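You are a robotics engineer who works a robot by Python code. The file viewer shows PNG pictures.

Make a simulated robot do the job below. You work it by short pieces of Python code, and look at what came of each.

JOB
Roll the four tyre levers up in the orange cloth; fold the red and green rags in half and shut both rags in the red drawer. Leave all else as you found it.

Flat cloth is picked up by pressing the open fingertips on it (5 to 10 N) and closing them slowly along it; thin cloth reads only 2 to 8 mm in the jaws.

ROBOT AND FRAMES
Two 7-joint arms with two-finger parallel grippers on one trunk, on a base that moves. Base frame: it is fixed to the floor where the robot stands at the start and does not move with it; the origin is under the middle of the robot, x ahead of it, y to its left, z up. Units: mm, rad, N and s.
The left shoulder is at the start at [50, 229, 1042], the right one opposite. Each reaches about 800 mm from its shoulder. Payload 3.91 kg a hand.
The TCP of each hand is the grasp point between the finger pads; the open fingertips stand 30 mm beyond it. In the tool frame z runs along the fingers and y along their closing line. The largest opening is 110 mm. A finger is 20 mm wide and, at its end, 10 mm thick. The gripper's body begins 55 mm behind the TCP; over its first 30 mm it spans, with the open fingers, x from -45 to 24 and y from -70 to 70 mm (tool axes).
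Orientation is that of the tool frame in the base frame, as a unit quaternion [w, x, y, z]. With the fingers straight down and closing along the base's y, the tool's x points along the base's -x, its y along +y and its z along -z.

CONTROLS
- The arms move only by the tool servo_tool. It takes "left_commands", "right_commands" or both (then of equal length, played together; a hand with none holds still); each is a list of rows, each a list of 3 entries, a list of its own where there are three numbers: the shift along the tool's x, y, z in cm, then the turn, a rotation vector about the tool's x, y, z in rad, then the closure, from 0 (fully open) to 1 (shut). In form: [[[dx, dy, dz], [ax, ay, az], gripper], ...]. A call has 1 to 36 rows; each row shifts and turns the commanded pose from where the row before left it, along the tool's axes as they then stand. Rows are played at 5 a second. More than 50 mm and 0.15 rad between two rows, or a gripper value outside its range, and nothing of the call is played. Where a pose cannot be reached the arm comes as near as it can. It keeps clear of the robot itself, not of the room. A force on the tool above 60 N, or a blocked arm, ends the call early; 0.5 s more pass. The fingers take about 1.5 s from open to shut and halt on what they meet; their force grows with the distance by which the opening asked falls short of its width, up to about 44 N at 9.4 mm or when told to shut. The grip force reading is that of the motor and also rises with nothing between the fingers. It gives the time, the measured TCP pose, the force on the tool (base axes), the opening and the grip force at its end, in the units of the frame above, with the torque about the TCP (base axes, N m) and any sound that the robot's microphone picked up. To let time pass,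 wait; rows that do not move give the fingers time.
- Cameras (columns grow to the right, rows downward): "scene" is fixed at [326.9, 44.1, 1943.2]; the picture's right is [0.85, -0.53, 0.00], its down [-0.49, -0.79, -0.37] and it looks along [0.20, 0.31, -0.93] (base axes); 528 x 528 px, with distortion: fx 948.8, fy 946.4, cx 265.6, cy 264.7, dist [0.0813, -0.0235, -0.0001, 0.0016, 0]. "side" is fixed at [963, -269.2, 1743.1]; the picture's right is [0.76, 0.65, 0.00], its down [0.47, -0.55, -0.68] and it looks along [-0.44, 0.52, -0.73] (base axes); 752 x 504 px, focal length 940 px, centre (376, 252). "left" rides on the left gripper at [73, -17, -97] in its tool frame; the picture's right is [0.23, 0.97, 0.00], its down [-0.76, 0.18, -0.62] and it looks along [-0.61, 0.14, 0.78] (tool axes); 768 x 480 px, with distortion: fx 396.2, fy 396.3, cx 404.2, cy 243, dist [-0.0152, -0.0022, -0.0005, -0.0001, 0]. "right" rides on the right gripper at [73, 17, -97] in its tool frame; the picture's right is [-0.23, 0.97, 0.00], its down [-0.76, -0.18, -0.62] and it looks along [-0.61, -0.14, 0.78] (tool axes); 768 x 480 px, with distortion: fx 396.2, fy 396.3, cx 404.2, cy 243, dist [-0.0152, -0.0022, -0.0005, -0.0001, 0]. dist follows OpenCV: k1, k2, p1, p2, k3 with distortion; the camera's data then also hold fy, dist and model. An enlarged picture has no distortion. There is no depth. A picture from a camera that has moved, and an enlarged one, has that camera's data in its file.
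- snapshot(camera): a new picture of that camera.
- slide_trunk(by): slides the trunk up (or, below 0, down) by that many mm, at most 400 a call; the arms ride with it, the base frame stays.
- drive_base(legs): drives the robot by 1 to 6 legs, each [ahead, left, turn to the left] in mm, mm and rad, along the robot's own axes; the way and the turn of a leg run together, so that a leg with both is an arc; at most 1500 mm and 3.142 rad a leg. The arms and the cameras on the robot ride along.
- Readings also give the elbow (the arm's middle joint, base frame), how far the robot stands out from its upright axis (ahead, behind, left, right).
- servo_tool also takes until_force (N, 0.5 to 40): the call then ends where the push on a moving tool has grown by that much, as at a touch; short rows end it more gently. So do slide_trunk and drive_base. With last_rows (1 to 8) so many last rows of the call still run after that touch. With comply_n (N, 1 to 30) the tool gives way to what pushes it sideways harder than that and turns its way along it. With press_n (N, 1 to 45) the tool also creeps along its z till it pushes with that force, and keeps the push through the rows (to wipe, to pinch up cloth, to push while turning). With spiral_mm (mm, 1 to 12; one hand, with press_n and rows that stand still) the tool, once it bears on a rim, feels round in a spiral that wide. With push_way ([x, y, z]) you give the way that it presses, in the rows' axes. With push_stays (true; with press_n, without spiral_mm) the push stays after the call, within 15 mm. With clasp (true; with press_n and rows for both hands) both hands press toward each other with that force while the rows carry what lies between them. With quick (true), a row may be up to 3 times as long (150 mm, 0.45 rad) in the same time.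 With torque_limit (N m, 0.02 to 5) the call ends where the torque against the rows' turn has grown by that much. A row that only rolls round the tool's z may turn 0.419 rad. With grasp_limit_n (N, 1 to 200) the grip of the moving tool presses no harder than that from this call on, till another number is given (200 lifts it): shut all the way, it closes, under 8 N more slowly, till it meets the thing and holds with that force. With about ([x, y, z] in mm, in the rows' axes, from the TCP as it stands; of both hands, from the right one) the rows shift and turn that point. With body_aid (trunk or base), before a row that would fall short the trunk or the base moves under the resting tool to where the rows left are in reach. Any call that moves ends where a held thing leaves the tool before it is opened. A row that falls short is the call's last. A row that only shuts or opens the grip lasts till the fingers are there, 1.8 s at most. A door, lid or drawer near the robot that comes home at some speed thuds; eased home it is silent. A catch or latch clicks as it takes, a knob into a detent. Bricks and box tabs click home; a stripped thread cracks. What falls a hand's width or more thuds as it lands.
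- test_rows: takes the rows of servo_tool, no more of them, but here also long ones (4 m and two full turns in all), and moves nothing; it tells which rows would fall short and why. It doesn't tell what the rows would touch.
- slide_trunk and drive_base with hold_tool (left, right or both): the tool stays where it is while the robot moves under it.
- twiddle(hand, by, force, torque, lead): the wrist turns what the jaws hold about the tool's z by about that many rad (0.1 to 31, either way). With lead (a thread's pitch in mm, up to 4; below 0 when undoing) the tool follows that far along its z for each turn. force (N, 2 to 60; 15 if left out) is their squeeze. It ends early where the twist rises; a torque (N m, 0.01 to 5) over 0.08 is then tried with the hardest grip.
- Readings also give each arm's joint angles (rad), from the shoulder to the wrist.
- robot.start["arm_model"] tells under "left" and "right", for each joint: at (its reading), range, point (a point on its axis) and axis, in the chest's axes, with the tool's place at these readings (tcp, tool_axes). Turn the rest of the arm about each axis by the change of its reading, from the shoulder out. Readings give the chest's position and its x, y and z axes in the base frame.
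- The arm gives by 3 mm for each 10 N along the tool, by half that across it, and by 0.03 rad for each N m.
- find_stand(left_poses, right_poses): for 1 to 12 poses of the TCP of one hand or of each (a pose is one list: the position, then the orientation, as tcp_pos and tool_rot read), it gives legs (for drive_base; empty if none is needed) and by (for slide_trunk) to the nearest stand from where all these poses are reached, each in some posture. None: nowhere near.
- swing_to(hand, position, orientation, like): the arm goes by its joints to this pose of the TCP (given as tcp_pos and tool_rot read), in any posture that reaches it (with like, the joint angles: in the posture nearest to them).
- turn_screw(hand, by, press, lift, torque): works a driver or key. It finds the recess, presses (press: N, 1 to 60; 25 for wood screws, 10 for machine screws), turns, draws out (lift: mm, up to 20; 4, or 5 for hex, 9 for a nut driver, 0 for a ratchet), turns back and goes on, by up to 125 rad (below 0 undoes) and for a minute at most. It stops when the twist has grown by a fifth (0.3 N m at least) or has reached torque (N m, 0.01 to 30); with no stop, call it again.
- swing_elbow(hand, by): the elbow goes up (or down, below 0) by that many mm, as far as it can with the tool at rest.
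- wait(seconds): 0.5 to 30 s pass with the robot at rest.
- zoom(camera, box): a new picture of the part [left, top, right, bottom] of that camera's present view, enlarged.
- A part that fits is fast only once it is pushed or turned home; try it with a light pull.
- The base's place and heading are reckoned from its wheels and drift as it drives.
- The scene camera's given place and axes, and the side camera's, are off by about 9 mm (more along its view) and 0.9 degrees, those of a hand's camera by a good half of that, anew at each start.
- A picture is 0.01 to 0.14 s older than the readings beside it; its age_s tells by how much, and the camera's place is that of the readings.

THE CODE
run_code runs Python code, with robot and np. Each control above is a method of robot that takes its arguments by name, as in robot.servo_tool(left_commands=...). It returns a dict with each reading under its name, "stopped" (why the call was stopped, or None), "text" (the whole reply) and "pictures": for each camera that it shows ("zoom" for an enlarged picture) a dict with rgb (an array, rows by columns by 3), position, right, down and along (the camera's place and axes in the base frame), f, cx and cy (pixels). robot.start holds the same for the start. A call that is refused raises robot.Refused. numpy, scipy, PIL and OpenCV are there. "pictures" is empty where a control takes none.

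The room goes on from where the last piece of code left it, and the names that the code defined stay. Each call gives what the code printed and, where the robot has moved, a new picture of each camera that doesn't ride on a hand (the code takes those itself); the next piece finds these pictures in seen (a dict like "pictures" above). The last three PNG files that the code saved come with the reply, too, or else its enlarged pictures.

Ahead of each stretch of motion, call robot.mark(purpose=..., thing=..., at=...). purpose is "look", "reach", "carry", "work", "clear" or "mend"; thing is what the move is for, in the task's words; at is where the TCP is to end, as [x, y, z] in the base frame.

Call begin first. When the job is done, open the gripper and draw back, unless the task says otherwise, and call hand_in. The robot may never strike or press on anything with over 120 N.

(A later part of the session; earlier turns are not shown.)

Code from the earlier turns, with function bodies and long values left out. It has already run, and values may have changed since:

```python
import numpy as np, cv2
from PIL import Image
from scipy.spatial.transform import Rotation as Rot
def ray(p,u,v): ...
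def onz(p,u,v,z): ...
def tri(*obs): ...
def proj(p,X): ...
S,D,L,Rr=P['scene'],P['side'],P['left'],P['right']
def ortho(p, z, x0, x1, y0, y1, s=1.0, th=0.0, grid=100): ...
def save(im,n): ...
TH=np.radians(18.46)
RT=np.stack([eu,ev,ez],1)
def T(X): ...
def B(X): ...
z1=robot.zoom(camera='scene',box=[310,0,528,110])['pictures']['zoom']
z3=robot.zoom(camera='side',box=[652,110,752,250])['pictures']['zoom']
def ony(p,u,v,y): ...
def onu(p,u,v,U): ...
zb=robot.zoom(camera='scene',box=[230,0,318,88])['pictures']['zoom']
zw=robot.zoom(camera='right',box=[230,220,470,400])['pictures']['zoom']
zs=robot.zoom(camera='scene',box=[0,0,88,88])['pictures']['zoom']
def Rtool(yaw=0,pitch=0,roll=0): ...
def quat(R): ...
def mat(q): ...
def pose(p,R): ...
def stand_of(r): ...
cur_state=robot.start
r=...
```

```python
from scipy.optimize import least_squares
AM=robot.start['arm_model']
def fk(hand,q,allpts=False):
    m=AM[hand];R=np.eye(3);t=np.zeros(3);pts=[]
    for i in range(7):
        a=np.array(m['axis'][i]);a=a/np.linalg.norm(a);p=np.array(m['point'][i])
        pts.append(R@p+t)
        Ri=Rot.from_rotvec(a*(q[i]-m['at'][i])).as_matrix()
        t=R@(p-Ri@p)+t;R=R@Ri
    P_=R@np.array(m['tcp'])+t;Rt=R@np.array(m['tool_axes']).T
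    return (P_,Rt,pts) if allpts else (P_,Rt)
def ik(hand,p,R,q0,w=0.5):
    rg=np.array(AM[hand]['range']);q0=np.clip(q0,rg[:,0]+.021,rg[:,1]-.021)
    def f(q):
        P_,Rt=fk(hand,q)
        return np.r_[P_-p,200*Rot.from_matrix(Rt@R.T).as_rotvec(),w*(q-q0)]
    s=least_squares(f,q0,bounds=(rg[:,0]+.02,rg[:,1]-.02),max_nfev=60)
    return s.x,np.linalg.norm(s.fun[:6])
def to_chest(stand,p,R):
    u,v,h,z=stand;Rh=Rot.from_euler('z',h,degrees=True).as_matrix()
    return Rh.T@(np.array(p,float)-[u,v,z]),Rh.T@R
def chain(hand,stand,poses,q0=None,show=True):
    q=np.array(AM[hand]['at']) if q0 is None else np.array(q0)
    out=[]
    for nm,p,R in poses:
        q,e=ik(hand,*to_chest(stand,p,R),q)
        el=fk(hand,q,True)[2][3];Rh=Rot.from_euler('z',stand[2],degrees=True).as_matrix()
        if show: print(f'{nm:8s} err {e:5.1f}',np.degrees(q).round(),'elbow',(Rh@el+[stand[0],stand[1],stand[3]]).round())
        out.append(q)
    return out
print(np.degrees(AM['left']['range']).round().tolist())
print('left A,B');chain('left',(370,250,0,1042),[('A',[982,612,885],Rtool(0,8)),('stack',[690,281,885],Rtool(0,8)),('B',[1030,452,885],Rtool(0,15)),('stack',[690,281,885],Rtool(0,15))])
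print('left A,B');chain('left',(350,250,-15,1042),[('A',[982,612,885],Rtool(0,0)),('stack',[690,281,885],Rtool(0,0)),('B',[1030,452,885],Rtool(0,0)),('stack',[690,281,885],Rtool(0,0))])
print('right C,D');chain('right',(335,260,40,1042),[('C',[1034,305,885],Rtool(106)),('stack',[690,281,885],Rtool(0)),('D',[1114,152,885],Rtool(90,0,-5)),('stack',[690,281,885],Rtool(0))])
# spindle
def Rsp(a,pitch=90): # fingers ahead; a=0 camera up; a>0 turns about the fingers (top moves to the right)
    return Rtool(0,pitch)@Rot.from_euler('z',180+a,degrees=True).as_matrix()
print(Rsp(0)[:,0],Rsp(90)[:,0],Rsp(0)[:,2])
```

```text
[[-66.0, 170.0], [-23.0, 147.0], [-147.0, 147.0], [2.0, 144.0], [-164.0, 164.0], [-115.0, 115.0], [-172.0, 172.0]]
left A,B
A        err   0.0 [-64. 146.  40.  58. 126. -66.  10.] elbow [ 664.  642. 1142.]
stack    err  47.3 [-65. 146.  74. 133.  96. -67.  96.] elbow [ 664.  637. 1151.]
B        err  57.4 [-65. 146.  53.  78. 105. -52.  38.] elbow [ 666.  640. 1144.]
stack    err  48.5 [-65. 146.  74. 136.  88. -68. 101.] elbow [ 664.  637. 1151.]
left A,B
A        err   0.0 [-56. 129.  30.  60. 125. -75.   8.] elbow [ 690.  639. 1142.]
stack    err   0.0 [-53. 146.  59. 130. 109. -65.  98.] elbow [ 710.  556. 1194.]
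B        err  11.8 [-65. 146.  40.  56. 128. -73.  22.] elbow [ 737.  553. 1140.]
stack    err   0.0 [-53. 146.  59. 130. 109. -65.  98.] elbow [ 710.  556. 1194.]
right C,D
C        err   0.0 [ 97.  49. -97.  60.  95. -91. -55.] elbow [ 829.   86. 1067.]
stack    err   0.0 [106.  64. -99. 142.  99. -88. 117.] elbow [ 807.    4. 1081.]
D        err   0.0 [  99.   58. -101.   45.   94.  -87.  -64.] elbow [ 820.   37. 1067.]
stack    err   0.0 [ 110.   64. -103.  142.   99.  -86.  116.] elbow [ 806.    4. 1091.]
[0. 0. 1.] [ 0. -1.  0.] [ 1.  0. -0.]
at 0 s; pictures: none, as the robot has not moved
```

```python
from scipy.spatial.transform import Slerp
from scipy.interpolate import PchipInterpolator
ST={'s':robot.start}
def upd(r):
    if 'left_tcp_pos' in r: ST['s']=r
    return r
def cur(hand):
    s=ST['s'];return T(s[hand+'_tcp_pos']),RT.T@mat(s[hand+'_tool_rot'])
def stand():
    s=ST['s'];c=T(s['chest position']);ax=np.array(s['chest axes'][0])
    return (c[0],c[1],np.degrees(s['robot x, y, heading'][2]-TH),c[2])
def ypr(R):
    R0=np.array([[-1,0,0],[0,1,0],[0,0,-1.]]).T
    a=Rot.from_matrix(R@R0.T).as_euler('ZYX',degrees=True);return np.array([a[0],-a[1],a[2]])
def rep(r=None,hands=('left','right')):
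    s=ST['s'] if r is None else upd(r)
    print('t',s['time_s'],'stopped',s.get('stopped'),'stand',np.round(stand(),1))
    for h in hands:
        p,R=cur(h)
        print(' ',h,p,'ypr',ypr(R),'F',T(s[h+'_contact_force']),'w',s[h+'_width'],'g',s[h+'_gripper_force'],'q',np.degrees(s[h+'_joint angles']).round(),'el',T(s[h+'_elbow']).round())
    known=('time_s','left_','right_','trunk travel','robot x','stands out','chest ')
    for l in s['text'].split('\n'):
        if not l.startswith(known): print('  >',l)
GR={'left':0.0,'right':0.0}
def clo(w): return float(np.clip(1-w/110.,0,1))
def rows_of(p0,R0,seq):
    rows=[];p,R=np.array(p0,float),R0
    for p1,R1,g in seq:
        d=R.T@(np.array(p1,float)-p)/10;a=Rot.from_matrix(R.T@R1).as_rotvec()
        rows.append([[float(x) for x in d],[float(x) for x in a],float(np.clip(g,0,1))]);p,R=np.array(p1,float),R1
    return rows
def smooth(p0,R0,g0,wps,vmax=42.,wmax=0.125,n=None,ease=True):
    """wps: list of (p,R,g); returns a flowing sequence of poses"""
    Ps=[np.array(p0,float)]+[np.array(w[0],float) for w in wps];Rs=[R0]+[w[1] for w in wps];Gs=[g0]+[w[2] for w in wps]
    c=[0.]
    for i in range(1,len(Ps)):
        c.append(c[-1]+max(np.linalg.norm(Ps[i]-Ps[i-1])/vmax,Rot.from_matrix(Rs[i-1].T@Rs[i]).magnitude()/wmax,0.3))
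    c=np.array(c);f=PchipInterpolator(c,np.array(Ps));sl=Slerp(c,Rot.from_matrix(np.array(Rs)))
    N=n or int(np.ceil(c[-1]*1.0+(2 if ease else 0)))
    while True:
        if ease and N>=4:
            w=np.ones(N);w[0]=.45;w[-1]=.3;w[-2]=.7
        else: w=np.ones(N)
        t=np.minimum(np.cumsum(w)/w.sum()*c[-1],c[-1])
        seq=[(f(x),sl(x).as_matrix(),float(np.interp(x,c,Gs))) for x in t]
        rows=rows_of(p0,R0,seq)
        if all(np.linalg.norm(r[0])<=4.9 and np.linalg.norm(r[1])<=0.147 for r in rows) or n: return seq
        N+=1
def play(seqs,test=False,**kw):
    n=max(len(s) for s in seqs.values());cm={}
    for h,s in seqs.items():
        s=list(s)+[s[-1]]*(n-len(s));cm[h+'_commands']=rows_of(*cur(h),s)
    r=None
    for i in range(0,n,36):
        part={k:v[i:i+36] for k,v in cm.items()}
        if test:
            r=robot.test_rows(**part);print(r['text']);return r
        r=upd(robot.servo_tool(**part,**kw))
        if r['stopped']: break
    for h,s in seqs.items(): GR[h]=s[-1][2]
    return r
def move(left=None,right=None,vmax=42.,wmax=0.125,test=False,ease=True,**kw):
    d={h:w for h,w in (('left',left),('right',right)) if w}
    seqs={h:smooth(*cur(h),GR[h],w,vmax,wmax,ease=ease) for h,w in d.items()}
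    n=max(len(s) for s in seqs.values())
    seqs={h:smooth(*cur(h),GR[h],w,vmax,wmax,n=n,ease=ease) for h,w in d.items()}
    return play(seqs,test=test,**kw)
def mark(purpose,thing,p): robot.mark(purpose=purpose,thing=thing,at=[float(x) for x in B(p)])
def legs_to(u,v,h):
    x,y,hd=ST['s']['robot x, y, heading'];t=B([u,v,0]);d=t[:2]-[x,y];dh=np.radians(h)+TH-hd
    loc=np.array([[np.cos(hd),np.sin(hd)],[-np.sin(hd),np.cos(hd)]])@d
    return loc,dh
rep()
q0=np.array(AM['left']['at'])
for guess in ([70,45,-60,80,110,-90,30],[50,55,-50,80,110,-90,30],[30,60,-30,80,120,-90,30]):
    q=chain('left',stand(),[('hover',[610,219,950],Rtool(0))],np.radians(guess))[0]
    print([fk('left',q0+(q-q0)*s)[0].round().tolist() for s in (0,.25,.5,.75,1)])
```

```text
t 0.0 stopped None stand [   0.     0.1  -18.3 1041.7]
  left [475.5 249.7 999.7] ypr [-18.8  -0.1   0.1] F [0. 0. 0.] w 110.0 g 0.2 q [-12. 116.  23. 109. 117. -91.  26.] el [ 251.  449. 1176.]
  right [ 428.1 -118.6  984.7] ypr [-18.    0.3  -0. ] F [0. 0. 0.] w 110.0 g 0.0 q [107.   9. -88.  82. 106. -97.  74.] el [ 245. -354. 1135.]
hover    err   0.0 [  87.   56.  -67.   78.   84. -110.   38.] elbow [ 375.  378. 1041.]
[[372.0, 387.0, -42.0], [363.0, 476.0, -65.0], [386.0, 491.0, -115.0], [446.0, 451.0, -135.0], [510.0, 399.0, -92.0]]
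hover    err   0.0 [  81.   55.  -57.   78.   79. -114.   38.] elbow [ 379.  372. 1024.]
[[372.0, 387.0, -42.0], [364.0, 477.0, -62.0], [385.0, 496.0, -111.0], [444.0, 458.0, -132.0], [510.0, 399.0, -92.0]]
hover    err   0.0 [  81.   54.  -57.   78.   79. -114.   37.] elbow [ 379.  371. 1022.]
[[372.0, 387.0, -42.0], [364.0, 477.0, -61.0], [385.0, 497.0, -110.0], [444.0, 459.0, -132.0], [510.0, 399.0, -92.0]]
at 0 s; pictures: none, as the robot has not moved
```

```python
def snap(c,name=None):
    p=robot.snapshot(camera=c)['pictures'][c]
    if name: save(p['rgb'],name)
    return p
def swing(hand,p,R,like):
    ps=pose(p,R)
    return upd(robot.swing_to(hand=hand,position=ps[:3],orientation=ps[3:],like=[float(x) for x in like]))
q=chain('left',stand(),[('hover',[614,219,955],Rtool(0))],np.radians([95,56,-85,78,92,-100,38]))[0]
mark('reach','orange cloth',[614,219,955])
r=swing('left',[614,219,955],Rtool(0),q);rep(r)
L1=snap('left','l.png')
```

```text
hover    err   0.0 [  99.   57.  -84.   76.   92. -104.   38.] elbow [ 371.  381. 1072.]
t 4.0 stopped None stand [   0.     0.1  -18.3 1041.3]
  left [613.6 219.4 955.2] ypr [-0.  -0.1 -0.3] F [ 0.2 -0.1 -0.2] w 110.0 g 0.1 q [  96.   57.  -80.   76.   90. -105.   38.] el [ 373.  380. 1065.]
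  right [ 428.1 -118.6  984.8] ypr [-18.    0.3  -0. ] F [0.1 0.6 0.2] w 110.0 g 0.1 q [107.   9. -88.  82. 106. -97.  74.] el [ 246. -354. 1134.]
at 4 s; pictures: scene, side, l.png
```

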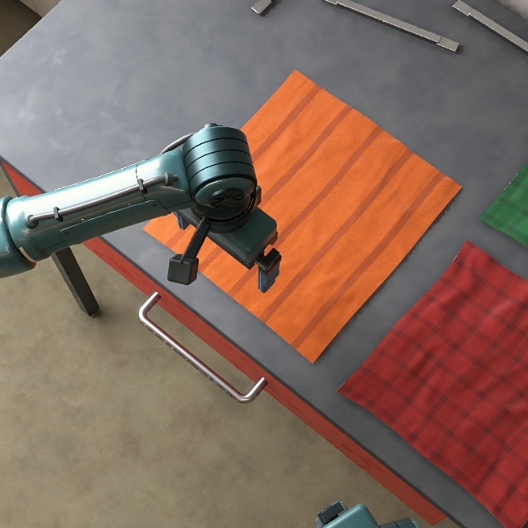

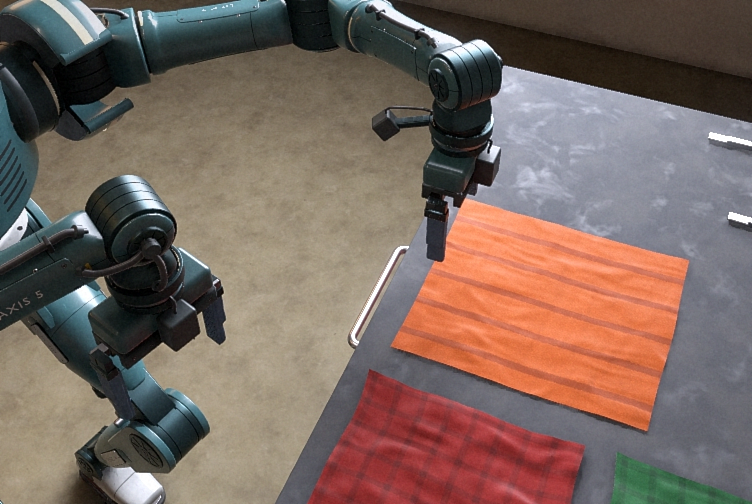

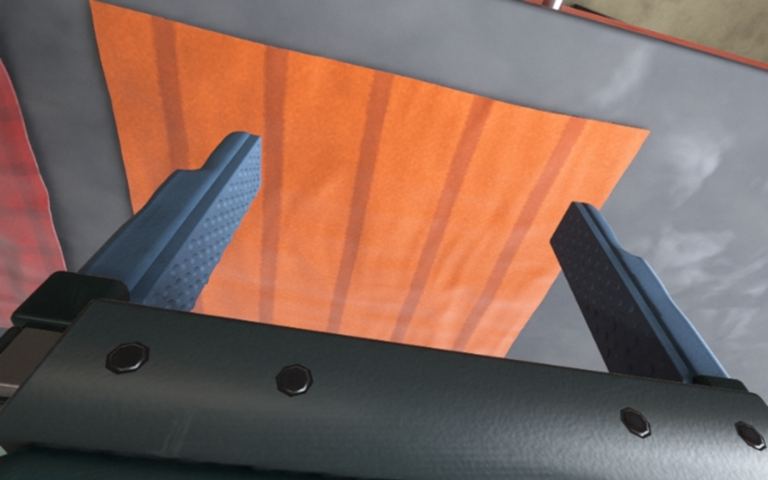

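```python
def tipsproj(p,hand,s=None,w=None):
    s=s or ST['s'];P0=np.array(s[hand+'_tcp_pos']);R=mat(s[hand+'_tool_rot']);w=(w or s[hand+'_width'])/2
    return proj(p,[P0+R@[x,y,30] for y in(-w,w) for x in (10,-10)])
print(tipsproj(L1,'left'))
print(tipsproj(Rr,'right',robot.start))
for z in (850,855,860):
    print(z,[T(onz(L1,u,v,z))[:2] for u,v in [(649,130),(90,0),(600,25),(760,70)]])
X=tri((L1,649,130),(L,538,236));print(T(X[0]),X[1])
def crop(im,box,k):
    return np.array(Image.fromarray(im).crop(box).resize(((box[2]-box[0])*k,(box[3]-box[1])*k),Image.BICUBIC))
save(np.hstack([crop(L1['rgb'],(210,110,300,220),6),crop(L1['rgb'],(530,170,620,280),6)]),'a.png')
save(np.hstack([crop(Rr['rgb'],(200,190,290,300),6),crop(Rr['rgb'],(540,115,630,225),6)]),'b.png')
zz=robot.zoom(camera='side',box=[360,100,520,270])['pictures']['zoom'];save(zz['rgb'],'c.png')
```

```text
[[250.3 125. ]
 [250.6 176.7]
 [553.2 189.6]
 [530.8 231.4]]
[[252.2 193. ]
 [274.7 234.3]
 [552.4 129.4]
 [552.5 180.3]]
850 [array([593.7, 349.1]), array([596.5,  70.8]), array([554.5, 297.4]), array([553.4, 384.5])]
855 [array([592.5, 345.5]), array([595.1,  74.1]), array([554.2, 295. ]), array([553.1, 380.1])]
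860 [array([591.2, 341.9]), array([593.8,  77.3]), array([553.9, 292.7]), array([552.9, 375.6])]
[590.6 340.  863. ] [0.2, 0.2]
at 4 s; pictures: a.png, b.png, c.png
```

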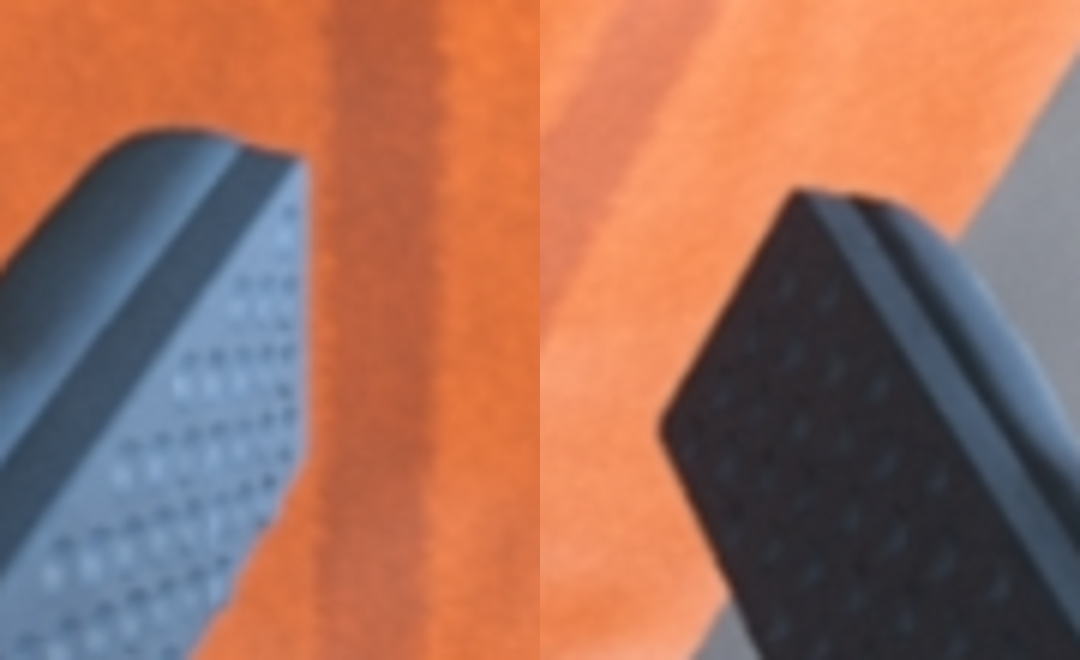

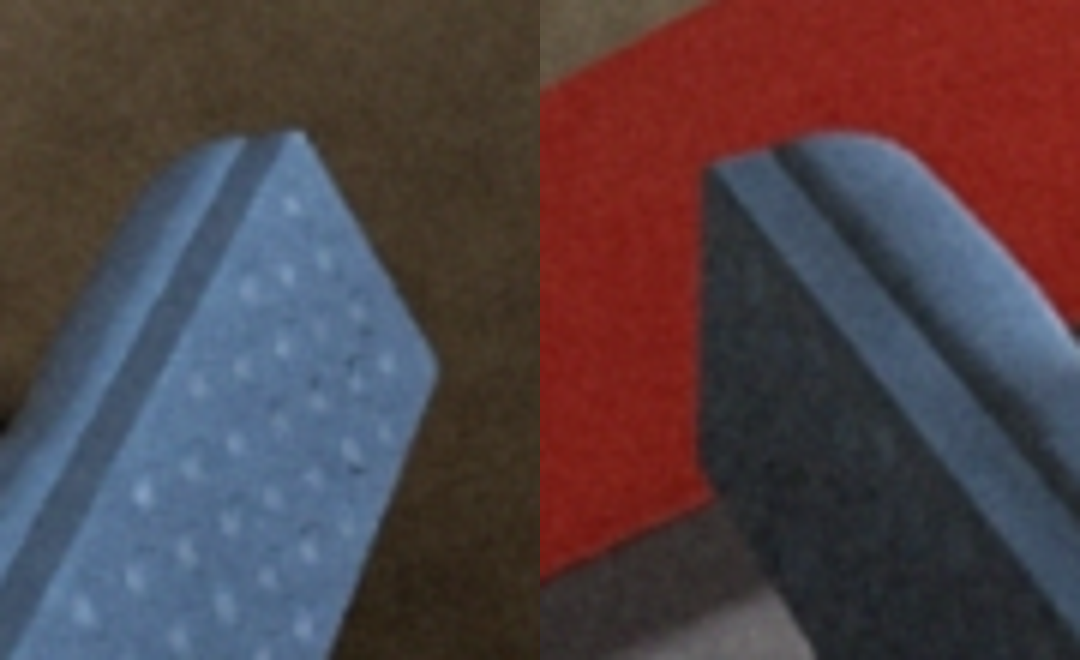

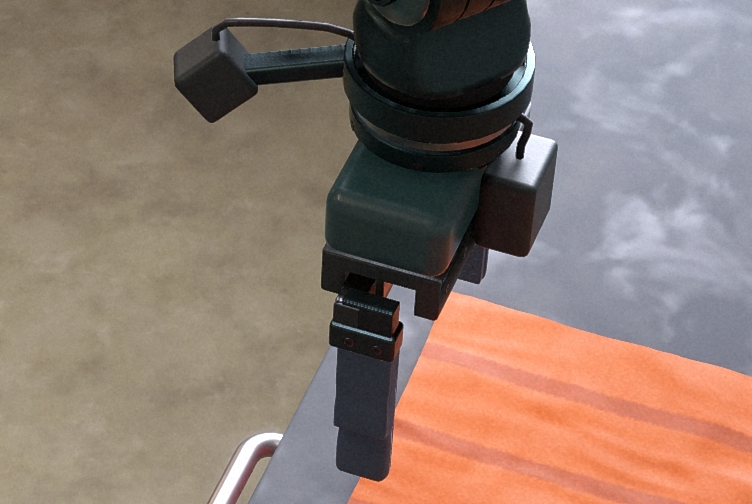

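```python
CAL={}
def camR(p): return np.stack([p['right'],p['down'],p['along']],1)
def fix(p,x):
    q=dict(p);R=camR(p);q['position']=p['position']+R@x[:3]
    R2=R@Rot.from_rotvec(np.radians(x[3:6])).as_matrix();q['right'],q['down'],q['along']=R2.T
    return q
def calhand(p,hand,s,px):
    px=np.array(px)-0.5
    f=lambda x: np.r_[(tipsproj(fix(p,x),hand,s,110)-px).ravel()/0.8,x[:3]/3.,x[3:]/0.3]
    so=least_squares(f,np.zeros(6));print(hand,np.round(so.x,2).tolist(),so.fun[:8]*.8);CAL[hand]=so.x
calhand(L1,'left',ST['s'],[(260.8,136.3),(261.3,187),(572.8,201.2),(549.5,241.7)])
calhand(Rr,'right',robot.start,[(250.5,211.8),(273.3,251.3),(567.2,142.8),(566.3,192.2)])
def snap(c,name=None):
    p=robot.snapshot(camera=c)['pictures'][c]
    if name: save(p['rgb'],name)
    return fix(p,CAL[c]) if c in CAL else p
def zoom(c,box,name=None):
    p=robot.zoom(camera=c,box=[int(b) for b in box])['pictures']['zoom']
    if name: save(p['rgb'],name)
    return fix(p,CAL[c]) if c in CAL else p
L1c=fix(L1,CAL['left']);Lc=fix(L,CAL['left']);Rc=fix(Rr,CAL['right'])
for z in (855,860):
    print(z,[T(onz(L1c,u,v,z))[:2] for u,v in [(649,130),(90,0),(600,25),(760,70)]])
X=tri((L1c,649,130),(Lc,538,236));print(T(X[0]),X[1])
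mark('reach','orange cloth',[612,212,888])
r=move(left=[([612,213,904],Rtool(0),0)],vmax=30);rep(r,['left'])
r=play({'left':[([612,213,904-3*i],Rtool(0),0) for i in range(1,10)]},until_force=3);rep(r,['left'])
L2=snap('left','l.png')
```

```text
left [-4.58, -4.47, 4.49, -0.02, -0.26, 0.09] [ 0.6 -0.9 -0.2  0.9  0.3 -0.9 -0.9  0.9]
right [-1.99, -6.27, 7.35, 0.04, -0.01, 0.55] [-0.4 -1.6  1.   0.7 -0.4 -1.1 -0.2  2. ]
855 [array([591.9, 335.5]), array([593.5,  72.6]), array([554.7, 286.9]), array([554. , 368.9])]
860 [array([590.6, 331.9]), array([592.2,  75.9]), array([554.4, 284.6]), array([553.7, 364.5])]
[591.7 335.3 854.7] [0.4, 0.4]
t 5.3 stopped None stand [  -0.1    0.1  -18.3 1041.3]
  left [612.4 212.8 904. ] ypr [ 0.1 -0.2  0.5] F [ 0.2 -0.1  0. ] w 110.0 g 0.1 q [  90.   58.  -81.   79.   88. -100.   39.] el [ 371.  384. 1046.]
  > left joints allow a turn about the tool's z of: [3.665, -2.269]
t 7.7 stopped stopped in row 9 (left hand): the force on the tool changed by as much as was asked; the commanded pose now lies on the row's line, as far along as the tool got stand [  -0.1    0.1  -18.3 1041.2]
  left [612.3 213.  882.6] ypr [ 0.1  0.2 -0. ] F [0.2 0.  1.2] w 110.0 g 0.2 q [ 88.  59. -81.  80.  87. -97.  39.] el [ 369.  387. 1037.]
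  > left joints allow a turn about the tool's z of: [3.665, -2.269]
  > stopped in row 9 (left hand): the force on the tool changed by as much as was asked; the commanded pose now lies on the row's line, as far along as the tool got
at 8 s; pictures: scene, side, l.png
```

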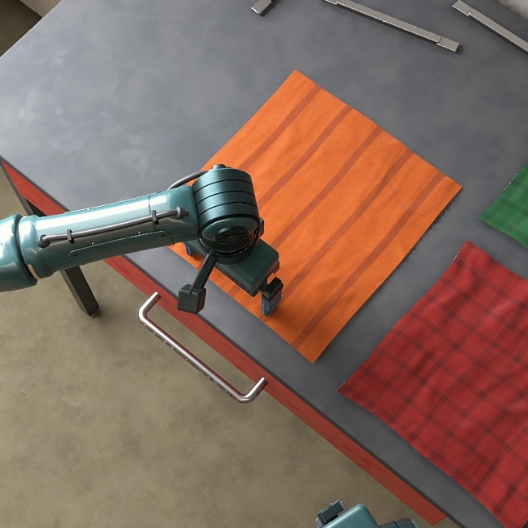

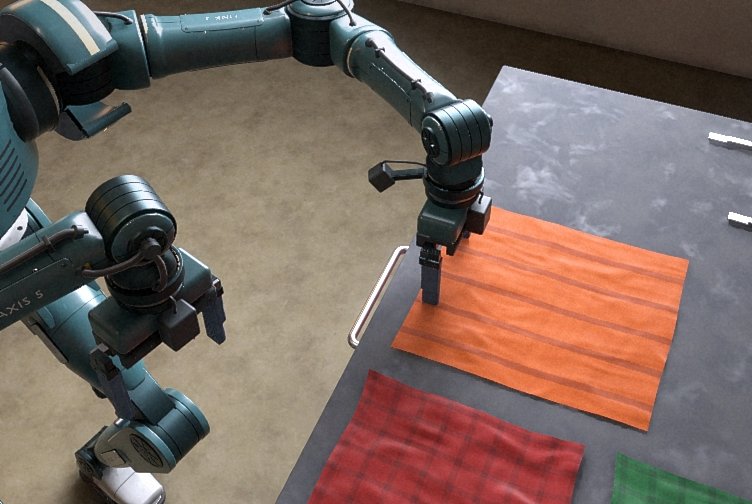

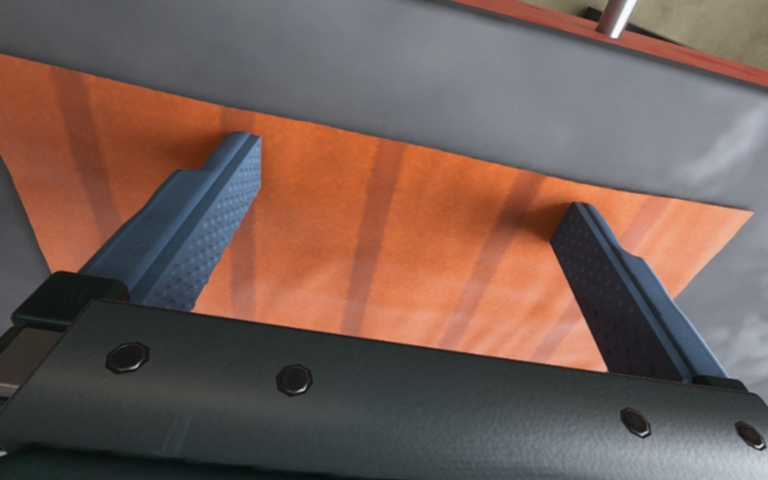

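```python
pts=[(66,68),(238,108),(393,141),(531,171),(661,197),(753,211)]
print([T(onz(L2,u,v,852.6))[:2] for u,v in pts])
print('edge',[T(onz(L2,u,v,851))[:2] for u,v in [(440,3),(600,44),(765,91)]])
S2=snap('scene');D2=snap('side')
print([T(onz(S,u,v,852.6))[:2] for u,v in [(169,247),(201,270),(233,294),(265,319),(297,346)]])
mark('work','orange cloth',[570,213,882])
p,R=cur('left')
seq=[(p,Rtool(0),0)]*3+[(p+[-x,0,0],Rtool(0),0) for x in (2,6,11,17,23,29,34,38,41,42)]
r=play({'left':seq},press_n=4);rep(r,['left'])
L3=snap('left','l.png')
```

```text
[array([594., 102.]), array([595.1, 151.5]), array([595. , 200.5]), array([594.9, 248.7]), array([593.9, 298.8]), array([591.3, 336.3])]
edge [array([554.3, 204.7]), array([553.6, 251.7]), array([553.5, 308.2])]
[array([600.8, 322. ]), array([602.8, 271. ]), array([603.8, 220.2]), array([603.8, 169.5]), array([601.8, 118.3])]
t 10.5 stopped None stand [  -0.3    0.   -18.3 1041.3]
  left [570.6 212.3 882.2] ypr [ 0.1  0.5 -0.4] F [ 1.5 -0.1  4.9] w 110.0 g 0.0 q [ 86.  65. -80.  92.  89. -96.  46.] el [ 348.  413. 1035.]
  > left joints allow a turn about the tool's z of: [3.665, -2.094]
at 10 s; pictures: scene, side, l.png
```

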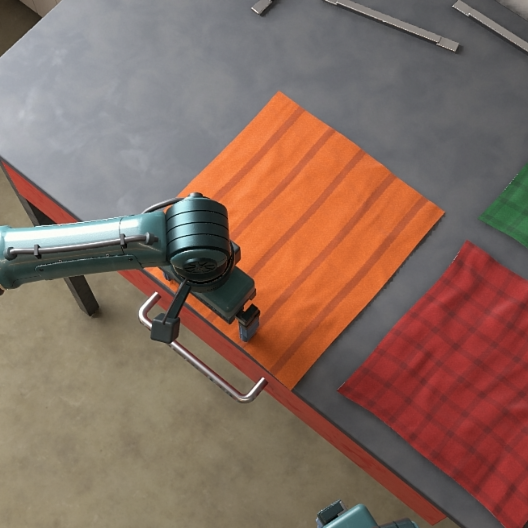

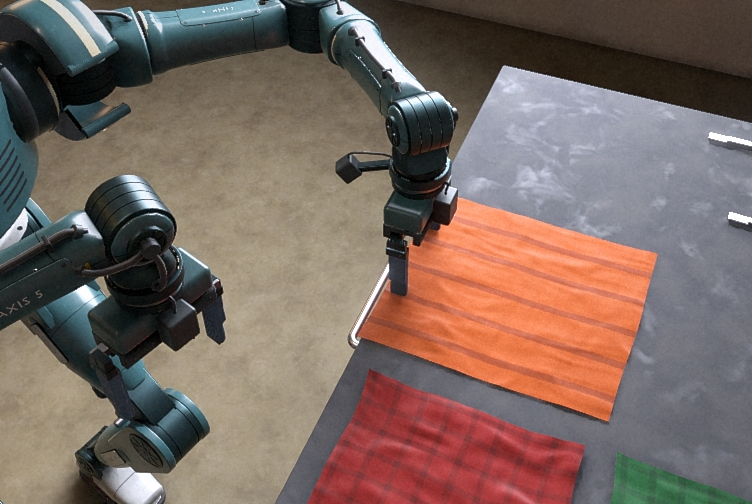

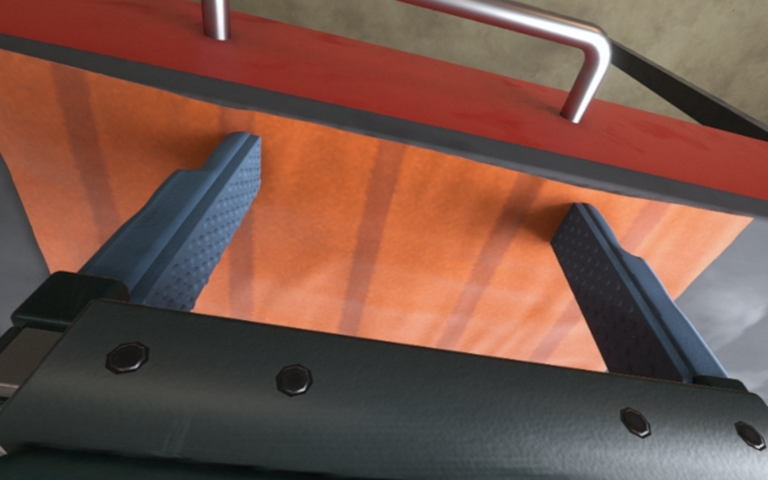

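```python
def unfix(p,x):
    q=dict(p);R=camR(p)@Rot.from_rotvec(np.radians(x[3:6])).as_matrix().T
    q['right'],q['down'],q['along']=R.T;q['position']=p['position']-R@x[:3];return q
L2r=unfix(L2,CAL['left']);L3r=unfix(L3,CAL['left'])
sL3=ST['s']
zt=zoom('side',[350,215,450,315],'a.png')
zs2=zoom('scene',[215,285,303,373],'b.png')
save(np.hstack([crop(S['rgb'],(130,210,330,380),4),crop(D['rgb'],(370,185,490,355),4)]),'c.png')
P0=np.array(sL3['left_tcp_pos']);R_=mat(sL3['left_tool_rot'])
for p in (zt,zs2): print(proj(p,[P0+R_@[x,y,30] for y in(-57,-67) for x in (10,-10)]))
```

```text
[[340.8 398. ]
 [416.5 420.6]
 [326.  426.4]
 [402.1 449.4]]
[[219.2 406.3]
 [283.  331.6]
 [257.9 436.9]
 [321.6 362. ]]
at 10 s; pictures: a.png, b.png, c.png
```

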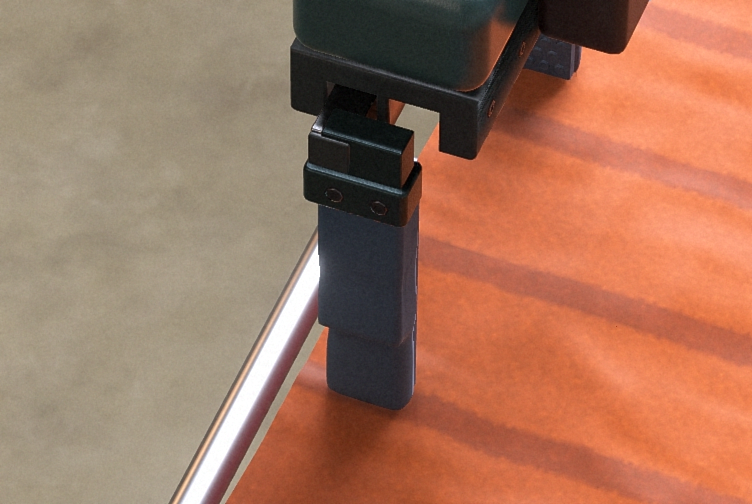

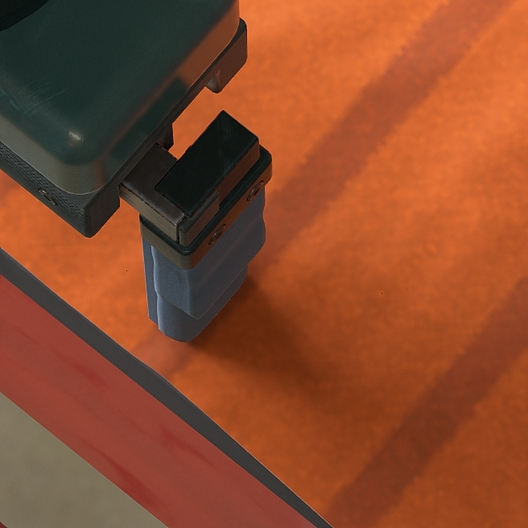

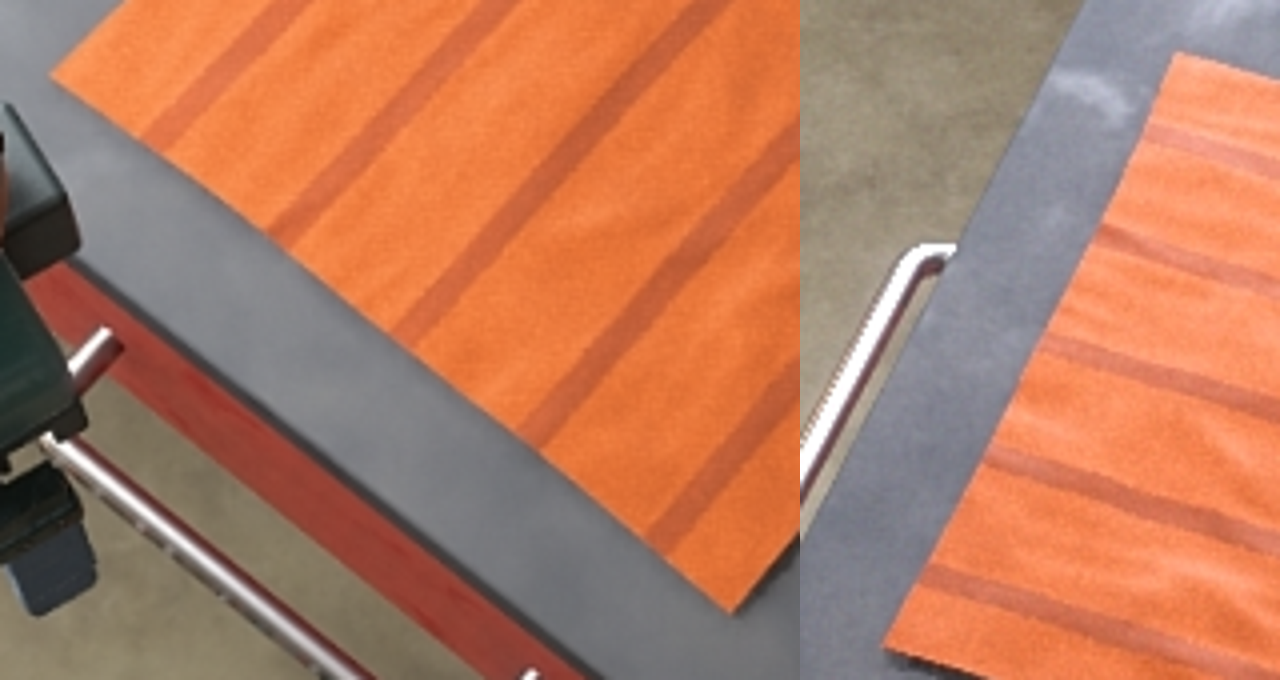

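```python
cams=dict(S=(S,'scene'),D=(D,'side'),L=(L,'left'),L1=(L1,'left'),L2=(L2r,'left'),L3=(L3r,'left'),R=(Rr,'right'))
obs={'nl':dict(S=(142.5,228.3),D=(463.5,197.8),L=(538,236),L1=(649,130),L2=(753,211)),
'nr':dict(S=(313,363),D=(390.5,346.5)),'fl':dict(S=(295,69),D=(689,260)),'fr':dict(S=(461.5,186.5),D=(648,430)),
's1':dict(S=(167,246.3),D=(457,217),L2=(661,197),L1=(577,118),L=(487,240)),
's2':dict(S=(199.3,270),D=(444.5,242.3),L2=(531,171),L1=(484,97),L=(420,248)),
's3':dict(S=(229.5,295),D=(430,270),L2=(393,141),L1=(383,72),L=(357,252)),
's4':dict(S=(261.8,319.8),D=(415.3,297.5),L2=(238,108),L1=(277,47),L=(295,256)),
's5':dict(S=(294.5,346.5),D=(400.5,327.5),L2=(66,68),L1=(162,19),L=(230,260)),
'rnl':dict(S=(338,390),D=(370,370),R=(722,195)),'rfl':dict(S=(467.5,240),D=(585,445)),'gnl':dict(S=(479,218.5),D=(617,453)),
'hR':dict(S=(263,380),L=(267,171),L3=(216,36)),'hL':dict(S=(157,295),L=(464,152),L3=(572,119),L2=(609,33))}
names=list(obs);X0=np.array([tri(*[(cams[c][0],*uv) for c,uv in obs[n].items()])[0] for n in names])
tipL=np.array([(260.8,136.3),(261.3,187),(572.8,201.2),(549.5,241.7)])-.5;tipR=np.array([(250.5,211.8),(273.3,251.3),(567.2,142.8),(566.3,192.2)])-.5
order=['scene','side','left','right']
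def res(x):
    C={k:x[6*i:6*i+6] for i,k in enumerate(order)};hw=x[24];X=x[25:].reshape(-1,3);r=[]
    for k in order: r+=[C[k][:2]/(7 if k in('scene','side') else 4),C[k][2:3]/(12 if k in('scene','side') else 5),C[k][3:]/(.7 if k in('scene','side') else .4)]
    r.append([(hw-111)/3])
    fc={c:fix(p,C[k]) for c,(p,k) in cams.items()}
    for n,Xi in zip(names,X):
        for c,uv in obs[n].items(): r.append((proj(fc[c],Xi)[0]-uv)/(1.2 if c in 'SD' else 3))
        if n[0]!='h': r.append([(Xi[2]-853)/1.5])
    r.append((tipsproj(fix(L,C['left']),'left',robot.start,hw)-tipL).ravel()/1.)
    r.append((tipsproj(fix(Rr,C['right']),'right',robot.start,hw)-tipR).ravel()/1.)
    h=hw/2
    r.append((proj(fix(zt,C['side']),[P0+R_@[10,-h-10,30],P0+R_@[-10,-h-10,30]])-[(325,390),(402,413)]).ravel()/6)
    r.append((proj(fix(zs2,C['scene']),[P0+R_@[10,-h,30],P0+R_@[10,-h-10,30],P0+R_@[-10,-h-10,30]])-[(155,317),(190,347),(250,272)]).ravel()/8)
    return np.concatenate([np.ravel(a) for a in r])
so=least_squares(res,np.r_[np.zeros(24),111,X0.ravel()])
print('rms',np.sqrt(np.mean(so.fun**2)),'hw',so.x[24])
for i,k in enumerate(order): CAL[k]=so.x[6*i:6*i+6];print(k,np.round(CAL[k],2).tolist())
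for n,X in zip(names,so.x[25:].reshape(-1,3)): print(n,T(X))
z1c=fix(z1,CAL['scene']);z3c=fix(z3,CAL['side']);zbc=fix(zb,CAL['scene'])
for nm,p,pts in [('C',z1c,[(361,108),(354,127),(317,90),(309,105),(65,8)]),('D',z1c,[(360,3),(345,17),(394,27),(384,38),(528,112),(528,130),(440,0),(528,57)]),('A',z3c,[(601,81),(595,102),(666,94),(662,112),(752,112),(752,130)]),('B',z3c,[(672,368),(665,390),(743,386),(738,406)]),('B',zbc,[(128,47),(173,82)])]:
    print(nm,[T(onz(p,u,v,860))[:2] for u,v in pts])
```

```text
rms 0.5280739644470211 hw 113.67844342945489
scene [2.61, 6.77, 3.67, -0.55, 0.53, -0.38]
side [4.39, 4.66, 4.81, -0.23, -0.2, -0.16]
left [-7.73, -3.06, 0.16, 0.2, 0.41, 0.26]
right [-0.7, -5.34, 3.16, 0.24, -0.45, 0.44]
nl [591.1 339.  853.7]
nr [592.6  68.6 852.6]
fl [893.  339.4 852.8]
fr [894.2  69.  852.4]
s1 [593.9 300.2 853. ]
s2 [594.9 248.7 853.4]
s3 [594.5 198.5 853.3]
s4 [594.4 148.6 853.6]
s5 [593.9  98.  853.2]
rnl [585.   26.8 854.4]
rfl [836.2  21.8 854.1]
gnl [870.   26.8 853.3]
hR [555.2 113.3 775.8]
hL [553.7 290.6 777. ]
C [array([1058.9,  194.1]), array([1046.4,  189.9]), array([1052.8,  219.5]), array([1042.1,  217.1]), array([1006.1,  359. ])]
D [array([1115. ,  234.8]), array([1102. ,  235.7]), array([1114.1,  210.9]), array([1104.6,  211. ]), array([1115.9,  122.3]), array([1106.2,  115.8]), array([1145.6,  201.6]), array([1145.8,  142.5])]
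A [array([878.5, 595.7]), array([878.3, 581.6]), array([903.8, 597.3]), array([903.9, 585.5]), array([936.9, 599. ]), array([938.3, 587.8])]
B [array([928.2, 439.3]), array([927.5, 426.7]), array([953.6, 439.6]), array([953.2, 428.4])]
B [array([925.4, 442.4]), array([924.7, 428.6])]
at 10 s; pictures: none, as the robot has not moved
```

```python
def from_stand(st_to,p,R):
    """pose that a hand needs now, so that it is at (p,R) once the robot stands at st_to"""
    pc,Rc_=to_chest(st_to,p,R);u,v,h,z=stand();Rh=Rot.from_euler('z',h,degrees=True).as_matrix()
    return Rh@pc+[u,v,z],Rh@Rc_
def drive(u,v,h,**kw):
    d,th=legs_to(u,v,h)
    if abs(th)>1e-3:
        V=np.array([[np.sin(th),-(1-np.cos(th))],[1-np.cos(th),np.sin(th)]])/th;d=np.linalg.solve(V,d)
    return upd(robot.drive_base(legs=[[float(d[0]),float(d[1]),float(th)]],**kw))
st1=(355,235,-10,1041.5)
qs=chain('left',st1,[('pre',[860,560,1000],Rtool(3)),('A',[978,597,883],Rtool(4)),('stack',[693,260,885],Rtool(0)),('B',[1026,438,883],Rtool(2)),('stack',[693,260,895],Rtool(0))],ST['s']['left_joint angles'])
pl,Rl=from_stand(st1,[860,560,1000],Rtool(3));pr,Rr_=from_stand(st1,[660,-110,1000],Rtool(15))
print(pl,pr)
p,R=cur('left')
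mark('clear','orange cloth',pl)
r=move(left=[(p+[0,2,35],R,0),(pl,Rl,0)],right=[(pr,Rr_,0)]);rep(r)
mark('reach','tyre lever',[860,560,1000])
r=drive(*st1[:3]);rep(r)
La=snap('left','l.png');Ra=snap('right','r.png')
```

```text
pre      err   0.0 [  99.   67.  -74.   91.   94. -114.   38.] elbow [ 625.  703. 1067.]
A        err   0.0 [ 89.  53. -80.  57.  85. -97.  18.] elbow [ 684.  649. 1040.]
stack    err   0.0 [ 89.  33. -82. 125.  94. -96. 102.] elbow [ 737.  556. 1041.]
B        err   0.0 [ 92.  30. -87.  43.  88. -94.  25.] elbow [ 743.  537. 1052.]
stack    err   0.0 [ 95.  33. -86. 125.  97. -93. 102.] elbow [ 735.  557. 1068.]
[546.3 248.8 999.8] [ 251.8 -385.4  999.8]
t 13.0 stopped None stand [   0.     0.1  -18.3 1041.3]
  left [546.6 248.8 998. ] ypr [-5.5 -0.4  0.2] F [ 0.3 -0.3  0.1] w 110.0 g 0.0 q [  97.   67.  -73.   91.   94. -114.   38.] el [ 336.  423. 1065.]
  right [ 252.1 -385.6  999.4] ypr [ 6.5 -0.1  0. ] F [ 0.1  0.3 -0.1] w 110.0 g 0.0 q [ 107.   67.  -81.  118.  109. -109.   30.] el [  14. -538. 1087.]
  > left joints allow a turn about the tool's z of: [3.665, -2.269]
  > right joints allow a turn about the tool's z of: [2.443, -3.491]
t 16.5 stopped None stand [ 340.1  229.5  -10.1 1041.5]
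  left [845.  555.1 997.8] ypr [ 2.9 -0.5  0.3] F [-0.1  0.1  0. ] w 110.0 g 0.1 q [  97.   67.  -73.   91.   94. -114.   38.] el [ 612.  696. 1065.]
  right [ 645.6 -115.   999.7] ypr [14.9 -0.2  0.1] F [-0.3  0.3  0. ] w 110.0 g 0.0 q [ 107.   66.  -81.  118.  109. -109.   30.] el [ 433. -301. 1087.]
at 17 s; pictures: scene, side, l.png, r.png
```

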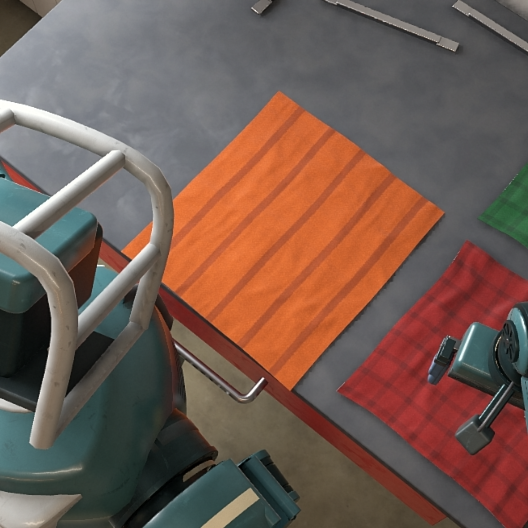

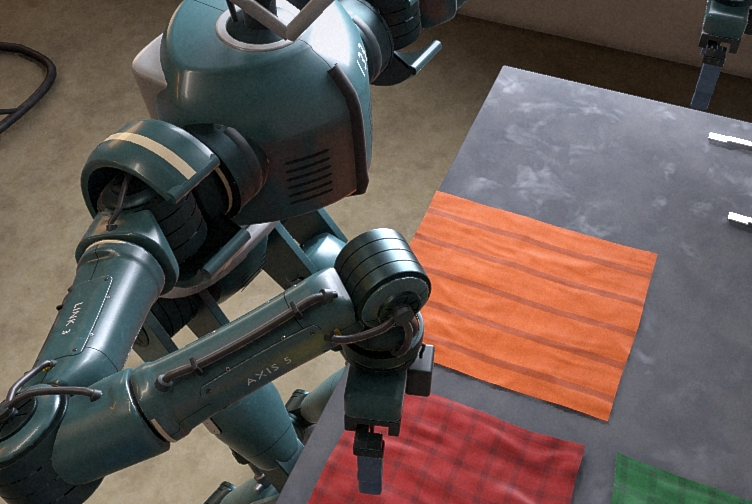

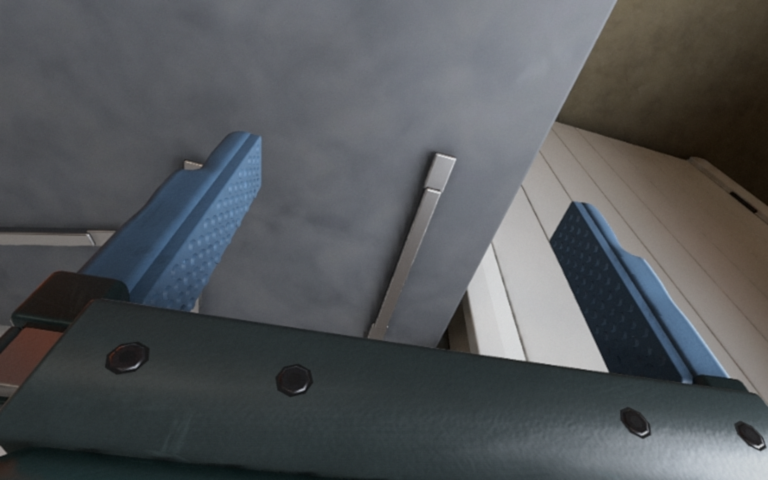

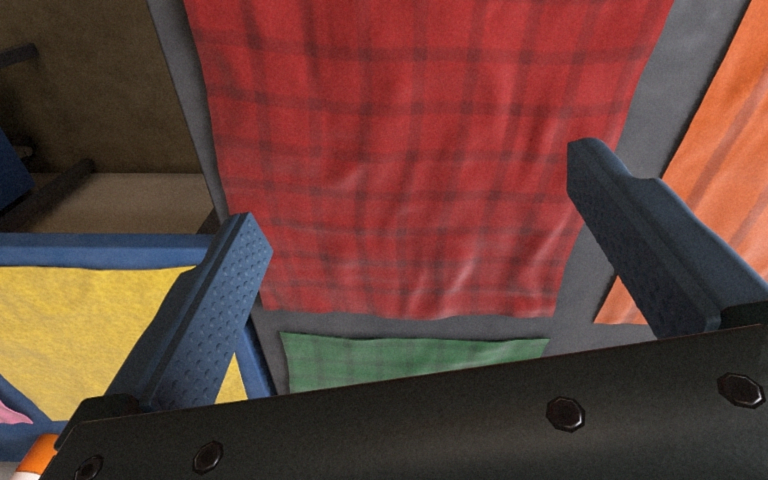

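```python
def omap(p,u0,u1,v0,v1,z=853,s=1.,grid=50): return ortho(p,z,u0,u1,v0,v1,s,TH,grid)
save(omap(La,750,1200,250,750,860,0.6),'a.png')
save(omap(Ra,540,1200,-700,200,853,1.),'b.png')
Sa=snap('scene');Da=snap('side')
save(omap(Sa,520,1200,-280,500,853,1.),'c.png')
print([T(onz(La,u,v,858))[:2] for u,v in [(435,153),(456,158),(185,161)]],[T(onz(La,u,v,862))[:2] for u,v in [(425,189),(441,192),(376,323),(386,325)]])
```

```text
[array([875. , 579.8]), array([874.6, 594. ]), array([923.8, 425.6])] [array([899.8, 580.8]), array([899.1, 592. ]), array([1040. ,  580.9]), array([1040.3,  590.1])]
at 17 s; pictures: a.png, b.png, c.png
```

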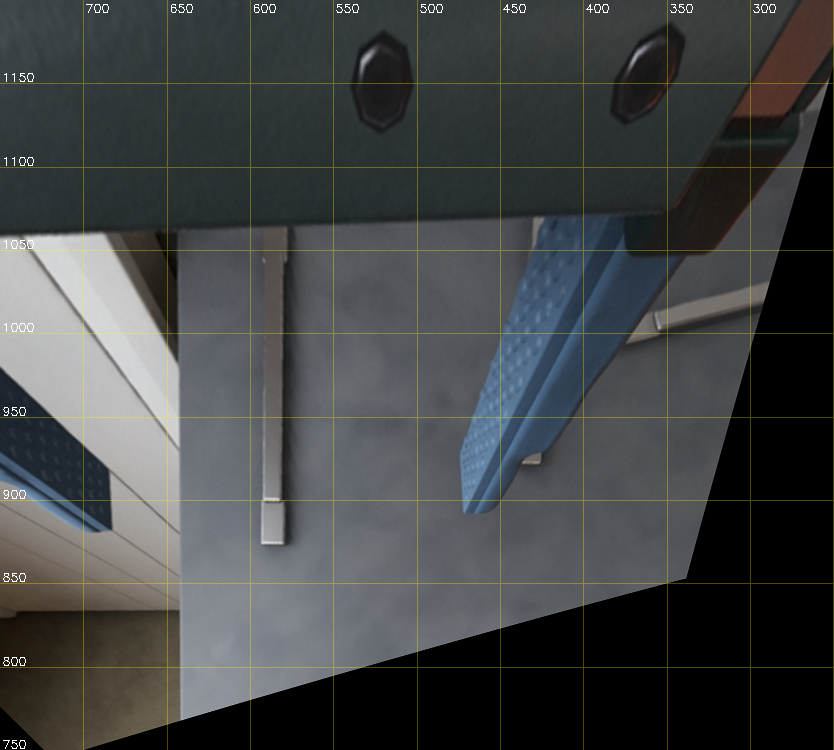

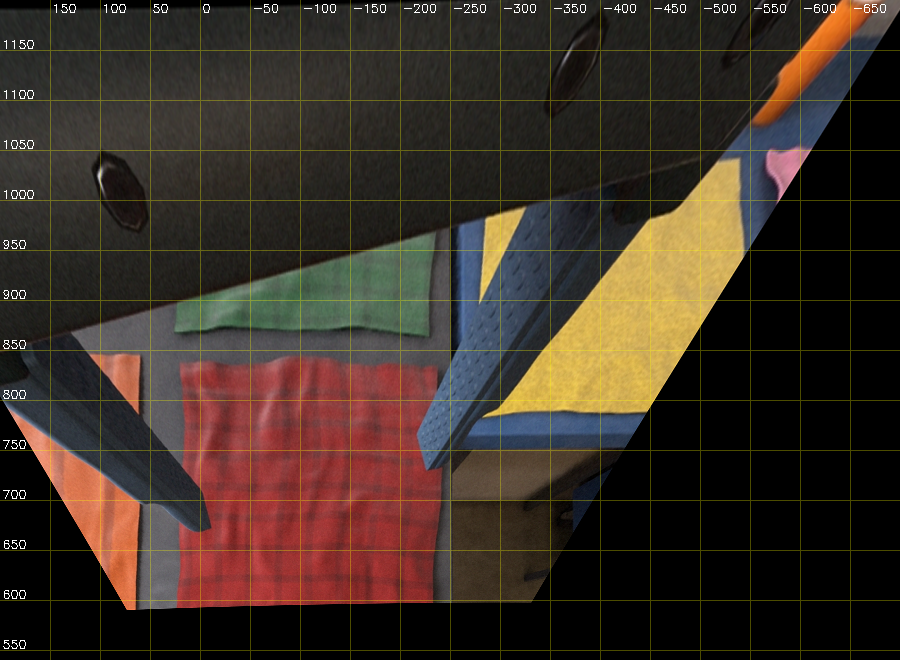

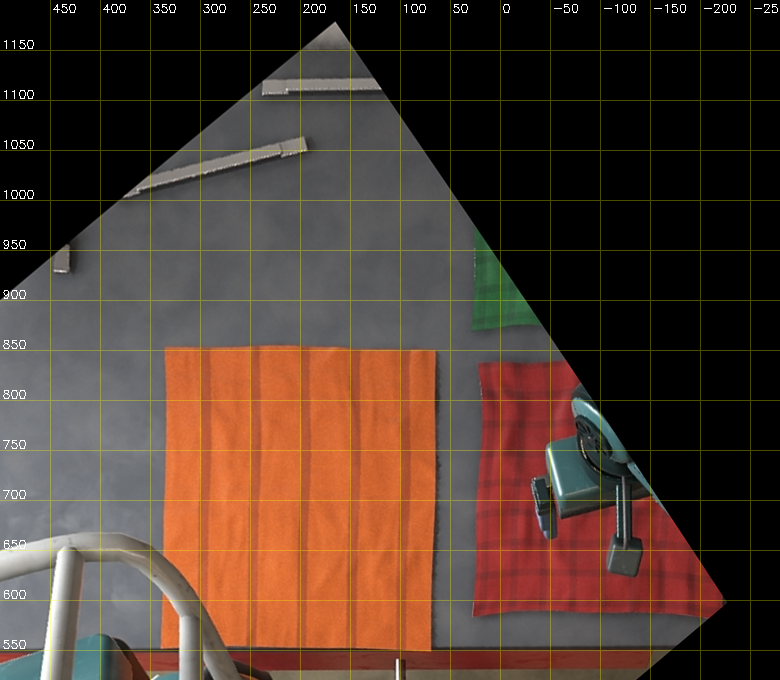

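```python
mark('reach','tyre lever',[972,586,883])
r=move(left=[([950,583,945],Rtool(1),clo(60)),([972,586,908],Rtool(0),clo(40))]);rep(r,['left'])
Lb=snap('left','l.png')
def overlay(p,hand,im,u1,v1,s):
    P_,R=cur(hand);w=ST['s'][hand+'_width']/2+1.5
    for sg in (-1,1):
        pts=np.array([P_+R@[x,sg*y,30] for x,y in ((10,w),(10,w+10),(-10,w+10),(-10,w))])
        cv2.polylines(im,[np.round(np.stack([(v1-pts[:,1])/s,(u1-pts[:,0])/s],1)).astype(np.int32)],True,(255,0,255),1)
    return im
def hmap(p,hand,z=861,half=130,s=0.35,c=None):
    c=cur(hand)[0] if c is None else c
    u0,u1,v0,v1=c[0]-half,c[0]+half,c[1]-half,c[1]+half
    return overlay(p,hand,omap(p,u0,u1,v0,v1,z,s,20),u1,v1,s)
save(hmap(Lb,'left'),'a.png')
```

```text
t 18.1 stopped None stand [ 340.3  229.6  -10.1 1041.6]
  left [972.3 586.  908.1] ypr [ 0.2 -0.1 -0.3] F [ 0.1 -0.   0.3] w 39.8 g 0.0 q [ 92.  50. -81.  53.  85. -99.  13.] el [ 679.  632. 1051.]
  > left joints allow a turn about the tool's z of: [3.142, -2.793]
at 18 s; pictures: scene, side, l.png, a.png
```

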